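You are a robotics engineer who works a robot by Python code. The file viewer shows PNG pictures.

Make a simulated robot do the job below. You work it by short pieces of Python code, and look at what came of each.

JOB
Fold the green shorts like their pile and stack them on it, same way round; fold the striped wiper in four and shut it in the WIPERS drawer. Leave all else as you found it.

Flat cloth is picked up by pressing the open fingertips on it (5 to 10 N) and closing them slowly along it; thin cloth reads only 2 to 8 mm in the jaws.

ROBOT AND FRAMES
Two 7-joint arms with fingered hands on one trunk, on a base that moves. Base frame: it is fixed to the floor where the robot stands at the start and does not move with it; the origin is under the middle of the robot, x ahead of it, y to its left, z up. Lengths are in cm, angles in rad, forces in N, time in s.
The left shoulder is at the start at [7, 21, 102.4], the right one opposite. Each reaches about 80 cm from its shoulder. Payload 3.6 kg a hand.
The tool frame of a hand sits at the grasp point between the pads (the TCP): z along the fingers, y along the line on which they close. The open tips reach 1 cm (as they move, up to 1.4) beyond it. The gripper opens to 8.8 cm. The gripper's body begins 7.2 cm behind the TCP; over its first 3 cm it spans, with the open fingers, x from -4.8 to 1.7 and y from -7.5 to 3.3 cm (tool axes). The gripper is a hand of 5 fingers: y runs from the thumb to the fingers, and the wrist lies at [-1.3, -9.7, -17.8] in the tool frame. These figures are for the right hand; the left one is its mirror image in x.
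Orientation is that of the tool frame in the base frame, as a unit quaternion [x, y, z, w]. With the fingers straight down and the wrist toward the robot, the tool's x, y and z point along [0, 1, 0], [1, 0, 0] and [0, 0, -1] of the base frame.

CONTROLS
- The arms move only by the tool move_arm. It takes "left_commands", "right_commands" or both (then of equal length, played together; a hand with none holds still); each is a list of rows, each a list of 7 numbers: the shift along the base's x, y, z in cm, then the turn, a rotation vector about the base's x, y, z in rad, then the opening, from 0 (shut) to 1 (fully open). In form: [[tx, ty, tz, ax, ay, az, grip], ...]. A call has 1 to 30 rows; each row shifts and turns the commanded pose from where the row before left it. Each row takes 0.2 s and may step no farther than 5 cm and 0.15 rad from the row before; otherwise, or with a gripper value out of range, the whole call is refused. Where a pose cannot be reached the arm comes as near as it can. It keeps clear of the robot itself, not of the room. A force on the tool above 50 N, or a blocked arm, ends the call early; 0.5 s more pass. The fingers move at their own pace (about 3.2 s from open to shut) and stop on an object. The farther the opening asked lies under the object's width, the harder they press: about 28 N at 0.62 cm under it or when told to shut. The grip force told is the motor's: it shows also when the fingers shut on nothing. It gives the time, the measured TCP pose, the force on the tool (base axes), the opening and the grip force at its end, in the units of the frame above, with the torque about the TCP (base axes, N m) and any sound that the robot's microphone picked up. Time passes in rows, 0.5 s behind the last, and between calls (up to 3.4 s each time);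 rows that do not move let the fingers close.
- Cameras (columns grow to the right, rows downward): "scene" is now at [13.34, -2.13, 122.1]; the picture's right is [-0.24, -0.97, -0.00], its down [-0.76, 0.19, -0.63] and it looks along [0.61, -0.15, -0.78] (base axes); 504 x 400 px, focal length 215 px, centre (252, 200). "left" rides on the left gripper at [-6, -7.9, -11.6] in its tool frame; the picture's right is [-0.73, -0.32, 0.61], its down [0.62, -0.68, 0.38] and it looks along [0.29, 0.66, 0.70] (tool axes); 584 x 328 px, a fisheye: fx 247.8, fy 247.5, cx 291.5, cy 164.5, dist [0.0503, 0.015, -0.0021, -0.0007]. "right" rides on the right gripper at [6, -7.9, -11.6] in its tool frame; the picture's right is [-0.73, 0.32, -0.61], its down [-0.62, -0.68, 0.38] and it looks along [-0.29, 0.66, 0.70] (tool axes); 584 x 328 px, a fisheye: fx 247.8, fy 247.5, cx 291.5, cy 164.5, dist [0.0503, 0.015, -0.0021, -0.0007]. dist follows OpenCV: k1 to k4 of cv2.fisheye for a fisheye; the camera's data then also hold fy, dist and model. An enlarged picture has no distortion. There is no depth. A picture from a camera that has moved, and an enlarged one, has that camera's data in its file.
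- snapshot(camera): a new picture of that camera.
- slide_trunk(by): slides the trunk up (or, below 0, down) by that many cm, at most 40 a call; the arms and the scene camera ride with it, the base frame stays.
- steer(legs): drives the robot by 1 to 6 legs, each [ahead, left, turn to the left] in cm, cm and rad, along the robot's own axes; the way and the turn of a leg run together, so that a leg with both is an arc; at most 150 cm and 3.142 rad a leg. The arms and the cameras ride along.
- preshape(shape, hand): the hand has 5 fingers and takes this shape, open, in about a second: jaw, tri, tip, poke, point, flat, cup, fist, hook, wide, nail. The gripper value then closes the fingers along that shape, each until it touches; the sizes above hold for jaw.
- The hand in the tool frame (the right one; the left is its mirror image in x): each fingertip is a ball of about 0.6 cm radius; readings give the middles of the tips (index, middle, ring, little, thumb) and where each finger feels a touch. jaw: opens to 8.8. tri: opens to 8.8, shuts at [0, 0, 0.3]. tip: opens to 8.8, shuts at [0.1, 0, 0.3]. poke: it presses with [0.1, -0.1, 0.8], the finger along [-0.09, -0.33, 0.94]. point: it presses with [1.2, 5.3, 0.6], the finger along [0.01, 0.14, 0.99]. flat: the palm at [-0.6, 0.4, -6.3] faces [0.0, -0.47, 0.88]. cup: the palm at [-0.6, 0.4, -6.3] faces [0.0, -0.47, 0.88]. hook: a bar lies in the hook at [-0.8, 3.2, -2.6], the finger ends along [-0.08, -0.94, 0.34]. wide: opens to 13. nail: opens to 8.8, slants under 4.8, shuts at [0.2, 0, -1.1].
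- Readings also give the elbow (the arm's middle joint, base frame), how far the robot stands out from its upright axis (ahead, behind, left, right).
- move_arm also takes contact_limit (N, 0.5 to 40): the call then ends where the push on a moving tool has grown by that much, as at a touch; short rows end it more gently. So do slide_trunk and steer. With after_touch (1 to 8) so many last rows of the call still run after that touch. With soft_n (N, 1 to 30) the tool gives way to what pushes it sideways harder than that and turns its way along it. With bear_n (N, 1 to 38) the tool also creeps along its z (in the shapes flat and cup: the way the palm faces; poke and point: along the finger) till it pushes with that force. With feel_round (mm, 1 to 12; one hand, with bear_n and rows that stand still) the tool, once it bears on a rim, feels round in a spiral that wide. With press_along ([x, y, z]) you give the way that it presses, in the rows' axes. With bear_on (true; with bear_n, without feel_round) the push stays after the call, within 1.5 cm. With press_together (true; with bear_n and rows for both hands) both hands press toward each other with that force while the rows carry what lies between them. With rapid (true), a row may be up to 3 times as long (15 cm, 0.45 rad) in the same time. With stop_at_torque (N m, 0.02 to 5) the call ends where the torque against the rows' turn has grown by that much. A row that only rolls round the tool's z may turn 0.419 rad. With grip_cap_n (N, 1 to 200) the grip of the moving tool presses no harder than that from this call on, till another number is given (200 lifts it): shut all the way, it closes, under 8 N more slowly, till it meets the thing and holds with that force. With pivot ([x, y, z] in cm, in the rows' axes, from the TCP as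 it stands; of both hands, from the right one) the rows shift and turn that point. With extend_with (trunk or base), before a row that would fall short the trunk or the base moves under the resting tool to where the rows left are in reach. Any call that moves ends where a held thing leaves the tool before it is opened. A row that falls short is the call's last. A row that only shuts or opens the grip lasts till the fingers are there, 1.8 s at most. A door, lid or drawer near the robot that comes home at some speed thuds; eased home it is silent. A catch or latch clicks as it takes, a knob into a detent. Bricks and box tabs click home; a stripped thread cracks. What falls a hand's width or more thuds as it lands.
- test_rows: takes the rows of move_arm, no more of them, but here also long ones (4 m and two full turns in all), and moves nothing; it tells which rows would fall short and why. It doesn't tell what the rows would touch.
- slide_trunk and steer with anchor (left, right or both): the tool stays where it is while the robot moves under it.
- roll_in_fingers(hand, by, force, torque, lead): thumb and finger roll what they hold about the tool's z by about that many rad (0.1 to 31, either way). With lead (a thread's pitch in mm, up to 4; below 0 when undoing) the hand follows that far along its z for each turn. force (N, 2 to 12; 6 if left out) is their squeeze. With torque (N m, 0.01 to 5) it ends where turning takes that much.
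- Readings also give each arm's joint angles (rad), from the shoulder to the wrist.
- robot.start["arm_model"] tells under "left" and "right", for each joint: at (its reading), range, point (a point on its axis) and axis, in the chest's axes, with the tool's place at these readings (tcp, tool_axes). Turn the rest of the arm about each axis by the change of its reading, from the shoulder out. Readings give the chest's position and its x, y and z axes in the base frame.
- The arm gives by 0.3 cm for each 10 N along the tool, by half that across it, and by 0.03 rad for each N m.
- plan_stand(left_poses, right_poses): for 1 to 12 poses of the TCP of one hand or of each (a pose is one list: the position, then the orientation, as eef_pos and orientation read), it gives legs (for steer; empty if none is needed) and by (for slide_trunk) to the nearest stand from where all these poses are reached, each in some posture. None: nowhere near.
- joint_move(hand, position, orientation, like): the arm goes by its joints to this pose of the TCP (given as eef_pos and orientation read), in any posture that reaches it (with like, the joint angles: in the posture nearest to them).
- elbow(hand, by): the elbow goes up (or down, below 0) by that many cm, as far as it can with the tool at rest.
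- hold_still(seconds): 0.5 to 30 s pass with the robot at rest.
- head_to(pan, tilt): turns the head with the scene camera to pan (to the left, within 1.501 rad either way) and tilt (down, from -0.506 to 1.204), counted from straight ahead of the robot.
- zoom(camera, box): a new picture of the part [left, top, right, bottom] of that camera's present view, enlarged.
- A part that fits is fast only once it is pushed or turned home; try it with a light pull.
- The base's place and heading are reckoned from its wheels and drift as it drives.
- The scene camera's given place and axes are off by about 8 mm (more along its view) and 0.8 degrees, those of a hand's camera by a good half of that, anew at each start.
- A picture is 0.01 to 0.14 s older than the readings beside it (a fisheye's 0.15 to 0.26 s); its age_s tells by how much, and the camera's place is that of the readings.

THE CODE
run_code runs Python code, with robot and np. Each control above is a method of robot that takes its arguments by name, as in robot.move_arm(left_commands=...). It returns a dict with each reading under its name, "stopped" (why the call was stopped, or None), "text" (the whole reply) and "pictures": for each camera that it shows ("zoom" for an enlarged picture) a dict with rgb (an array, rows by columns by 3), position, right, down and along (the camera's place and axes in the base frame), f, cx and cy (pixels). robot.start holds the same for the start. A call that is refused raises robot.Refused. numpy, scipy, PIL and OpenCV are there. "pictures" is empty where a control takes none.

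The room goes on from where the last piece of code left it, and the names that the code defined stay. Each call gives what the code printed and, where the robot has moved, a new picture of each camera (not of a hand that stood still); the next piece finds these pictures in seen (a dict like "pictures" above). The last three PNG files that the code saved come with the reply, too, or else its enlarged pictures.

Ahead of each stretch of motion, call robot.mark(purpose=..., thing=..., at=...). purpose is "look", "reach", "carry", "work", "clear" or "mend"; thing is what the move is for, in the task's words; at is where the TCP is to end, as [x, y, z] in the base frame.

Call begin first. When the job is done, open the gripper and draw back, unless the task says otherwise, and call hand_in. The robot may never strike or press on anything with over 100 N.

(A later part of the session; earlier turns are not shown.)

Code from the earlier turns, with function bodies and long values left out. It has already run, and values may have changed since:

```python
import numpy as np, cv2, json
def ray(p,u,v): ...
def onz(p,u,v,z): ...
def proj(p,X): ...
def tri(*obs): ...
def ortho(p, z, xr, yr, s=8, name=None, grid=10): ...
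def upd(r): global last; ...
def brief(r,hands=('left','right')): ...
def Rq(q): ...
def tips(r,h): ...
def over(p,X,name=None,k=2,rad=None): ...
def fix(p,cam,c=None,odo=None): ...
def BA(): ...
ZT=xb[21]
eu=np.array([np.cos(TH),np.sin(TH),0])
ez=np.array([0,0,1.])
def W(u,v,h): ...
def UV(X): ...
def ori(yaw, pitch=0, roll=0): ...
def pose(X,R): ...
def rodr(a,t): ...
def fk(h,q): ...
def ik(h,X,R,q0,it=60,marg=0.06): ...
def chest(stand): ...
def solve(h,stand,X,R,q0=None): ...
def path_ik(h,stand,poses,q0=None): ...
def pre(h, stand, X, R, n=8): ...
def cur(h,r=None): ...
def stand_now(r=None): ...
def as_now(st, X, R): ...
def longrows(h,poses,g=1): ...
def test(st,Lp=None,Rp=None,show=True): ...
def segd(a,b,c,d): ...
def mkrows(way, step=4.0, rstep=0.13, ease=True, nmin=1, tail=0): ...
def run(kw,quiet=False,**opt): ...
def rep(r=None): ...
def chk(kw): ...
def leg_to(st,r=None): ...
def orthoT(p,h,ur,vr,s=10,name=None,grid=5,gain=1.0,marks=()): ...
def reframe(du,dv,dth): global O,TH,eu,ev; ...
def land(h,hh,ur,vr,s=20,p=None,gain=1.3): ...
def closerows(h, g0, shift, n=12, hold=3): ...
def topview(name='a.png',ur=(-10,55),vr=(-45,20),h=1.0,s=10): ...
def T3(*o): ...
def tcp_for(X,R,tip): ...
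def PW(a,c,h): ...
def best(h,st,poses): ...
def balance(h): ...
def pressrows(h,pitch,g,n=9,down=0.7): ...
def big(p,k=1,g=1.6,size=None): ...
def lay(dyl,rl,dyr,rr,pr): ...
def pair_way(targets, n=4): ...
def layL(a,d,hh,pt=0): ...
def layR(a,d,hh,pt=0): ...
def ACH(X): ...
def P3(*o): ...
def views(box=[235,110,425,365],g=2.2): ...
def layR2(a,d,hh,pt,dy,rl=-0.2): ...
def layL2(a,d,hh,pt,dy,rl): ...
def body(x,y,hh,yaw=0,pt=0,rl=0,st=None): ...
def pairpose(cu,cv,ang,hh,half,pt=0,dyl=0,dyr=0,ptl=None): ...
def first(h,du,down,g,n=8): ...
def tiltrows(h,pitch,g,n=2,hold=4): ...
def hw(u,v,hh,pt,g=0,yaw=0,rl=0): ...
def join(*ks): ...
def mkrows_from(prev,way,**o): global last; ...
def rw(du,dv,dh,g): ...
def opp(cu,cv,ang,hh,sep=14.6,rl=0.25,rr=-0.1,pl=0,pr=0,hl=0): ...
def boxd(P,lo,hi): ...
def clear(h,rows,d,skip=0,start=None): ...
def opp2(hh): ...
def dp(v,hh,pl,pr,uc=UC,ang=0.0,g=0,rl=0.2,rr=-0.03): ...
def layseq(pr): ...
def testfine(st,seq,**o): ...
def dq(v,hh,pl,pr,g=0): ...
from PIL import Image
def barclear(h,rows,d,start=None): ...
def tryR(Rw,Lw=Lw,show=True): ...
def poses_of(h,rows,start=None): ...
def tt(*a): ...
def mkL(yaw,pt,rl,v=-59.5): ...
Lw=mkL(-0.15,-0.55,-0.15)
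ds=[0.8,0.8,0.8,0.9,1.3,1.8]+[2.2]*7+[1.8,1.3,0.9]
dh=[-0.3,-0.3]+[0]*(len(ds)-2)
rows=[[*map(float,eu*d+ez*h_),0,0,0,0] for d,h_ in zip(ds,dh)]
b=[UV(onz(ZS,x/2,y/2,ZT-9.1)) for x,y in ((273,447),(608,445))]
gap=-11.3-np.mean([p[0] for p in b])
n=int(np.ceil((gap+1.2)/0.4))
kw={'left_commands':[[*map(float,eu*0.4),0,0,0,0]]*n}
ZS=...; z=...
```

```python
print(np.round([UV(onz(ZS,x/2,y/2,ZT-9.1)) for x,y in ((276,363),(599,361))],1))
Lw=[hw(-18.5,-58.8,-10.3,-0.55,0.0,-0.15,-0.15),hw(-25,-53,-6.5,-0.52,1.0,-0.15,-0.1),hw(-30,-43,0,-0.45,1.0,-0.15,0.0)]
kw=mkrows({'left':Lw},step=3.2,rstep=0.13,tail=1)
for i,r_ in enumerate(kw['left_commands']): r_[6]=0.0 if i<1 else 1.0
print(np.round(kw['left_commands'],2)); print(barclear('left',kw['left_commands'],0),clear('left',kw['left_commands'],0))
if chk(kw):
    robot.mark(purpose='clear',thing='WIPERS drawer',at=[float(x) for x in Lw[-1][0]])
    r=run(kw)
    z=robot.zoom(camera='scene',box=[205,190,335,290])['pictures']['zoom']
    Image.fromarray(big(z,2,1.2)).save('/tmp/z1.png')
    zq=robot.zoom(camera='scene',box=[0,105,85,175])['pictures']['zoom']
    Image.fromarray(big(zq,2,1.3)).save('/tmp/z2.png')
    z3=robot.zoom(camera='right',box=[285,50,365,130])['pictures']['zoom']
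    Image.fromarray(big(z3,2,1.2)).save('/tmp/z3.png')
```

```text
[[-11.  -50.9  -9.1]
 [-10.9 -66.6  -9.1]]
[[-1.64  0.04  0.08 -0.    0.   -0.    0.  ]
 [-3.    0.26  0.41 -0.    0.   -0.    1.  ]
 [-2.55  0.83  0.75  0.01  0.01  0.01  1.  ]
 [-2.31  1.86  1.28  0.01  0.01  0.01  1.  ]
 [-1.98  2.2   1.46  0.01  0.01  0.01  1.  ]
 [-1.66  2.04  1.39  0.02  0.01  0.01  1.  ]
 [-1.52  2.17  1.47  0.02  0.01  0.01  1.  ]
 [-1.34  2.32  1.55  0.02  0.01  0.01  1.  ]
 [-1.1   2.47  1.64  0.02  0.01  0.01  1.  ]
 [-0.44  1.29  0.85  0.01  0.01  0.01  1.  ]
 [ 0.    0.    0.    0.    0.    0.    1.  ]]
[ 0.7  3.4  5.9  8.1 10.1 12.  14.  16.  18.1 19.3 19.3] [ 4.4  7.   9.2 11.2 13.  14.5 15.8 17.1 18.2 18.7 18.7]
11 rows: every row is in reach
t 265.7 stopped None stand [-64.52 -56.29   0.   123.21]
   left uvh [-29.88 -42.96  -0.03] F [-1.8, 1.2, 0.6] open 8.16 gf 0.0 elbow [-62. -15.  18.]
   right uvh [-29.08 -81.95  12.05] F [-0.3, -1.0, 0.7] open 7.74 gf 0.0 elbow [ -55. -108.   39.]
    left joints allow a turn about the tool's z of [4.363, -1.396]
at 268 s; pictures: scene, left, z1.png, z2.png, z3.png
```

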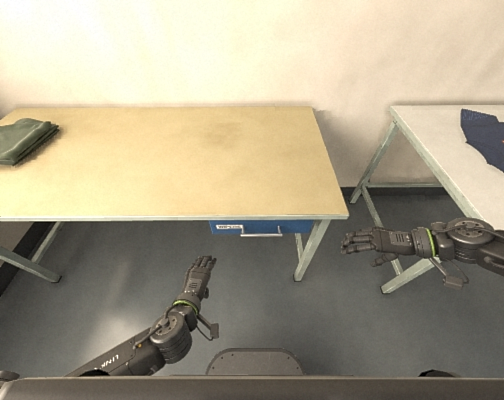

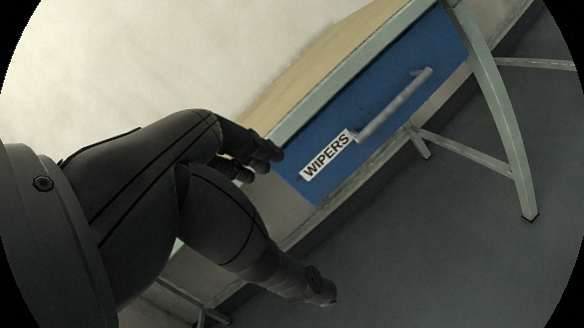

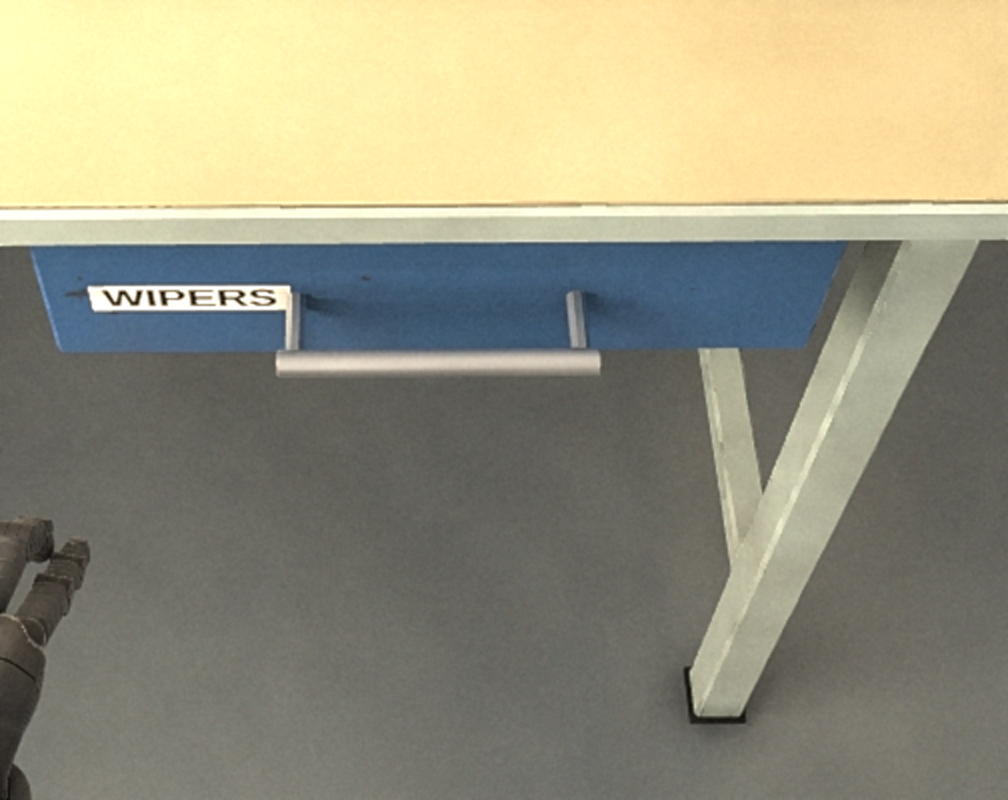

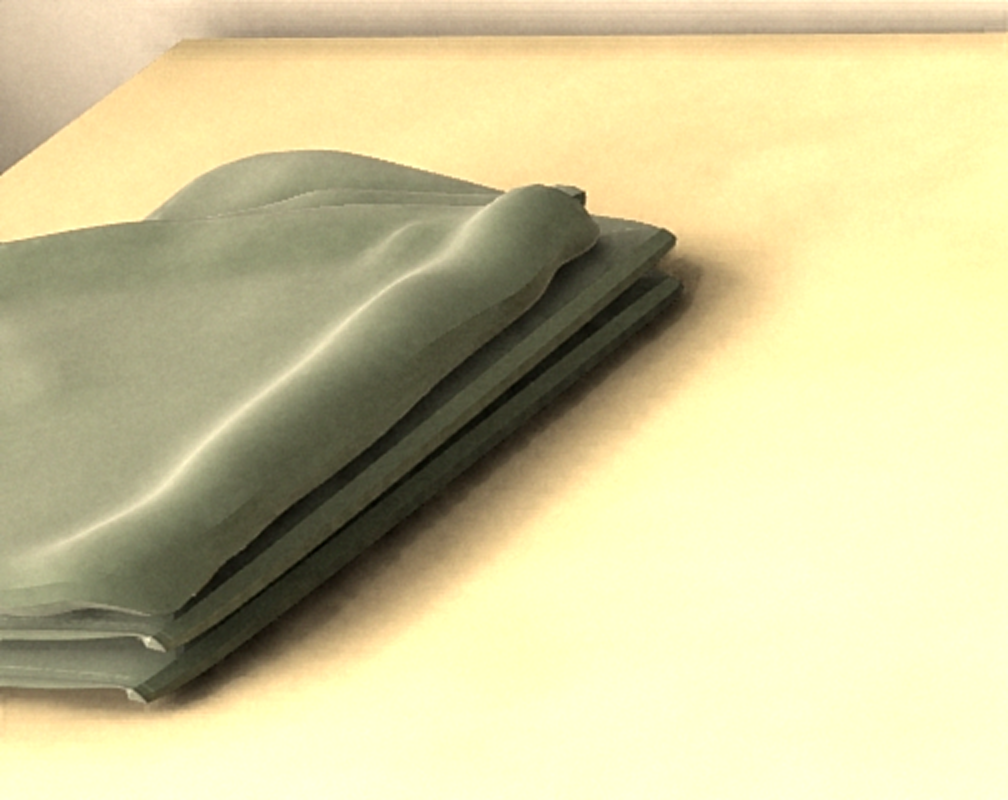

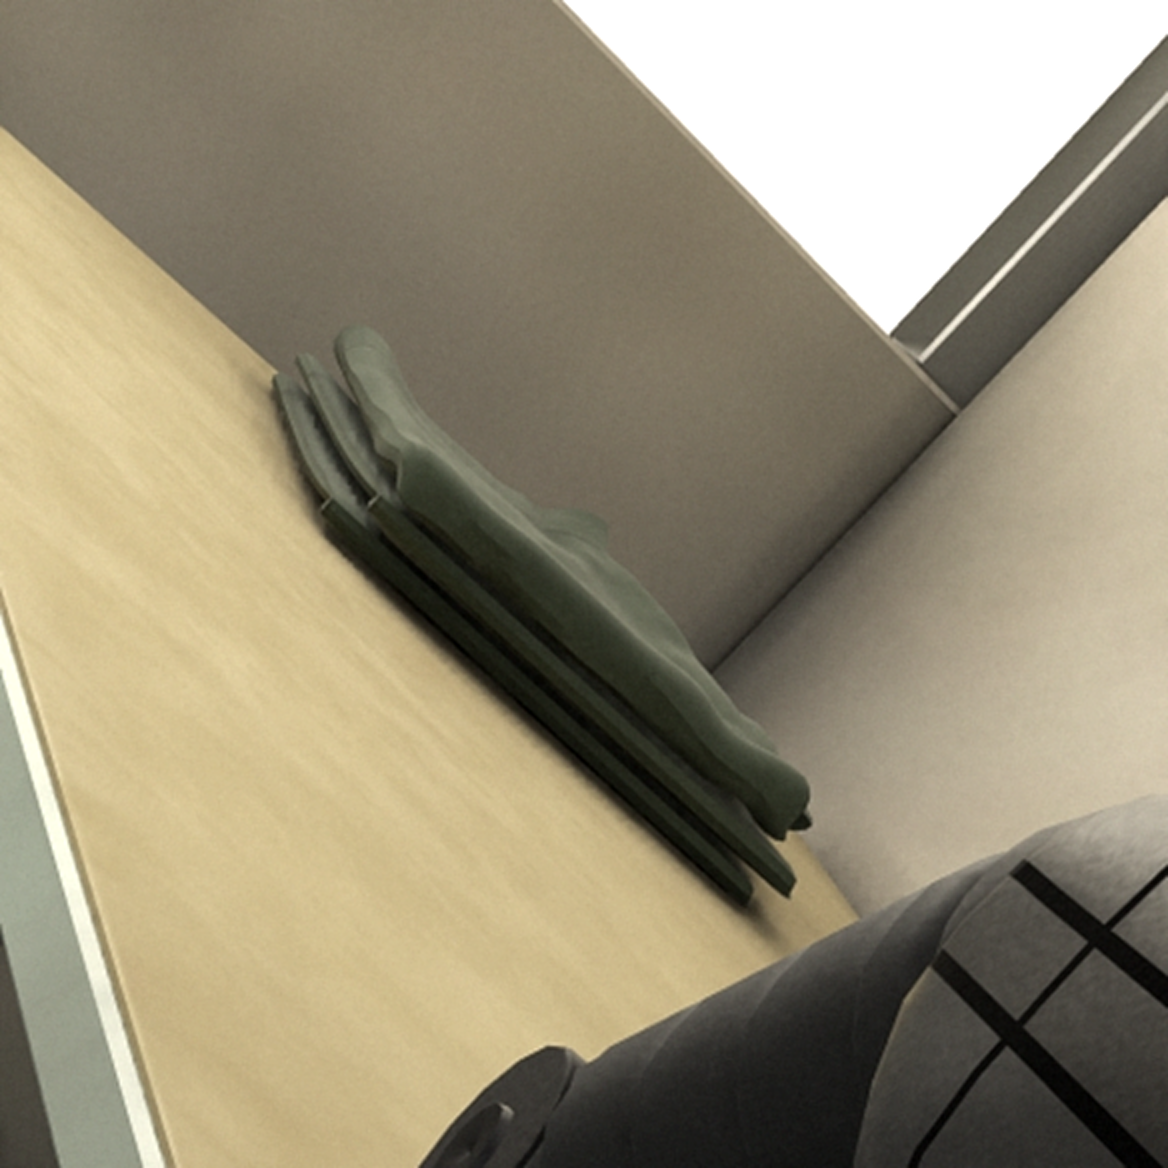

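Request:
hand_in()

```text
Handed in.
```

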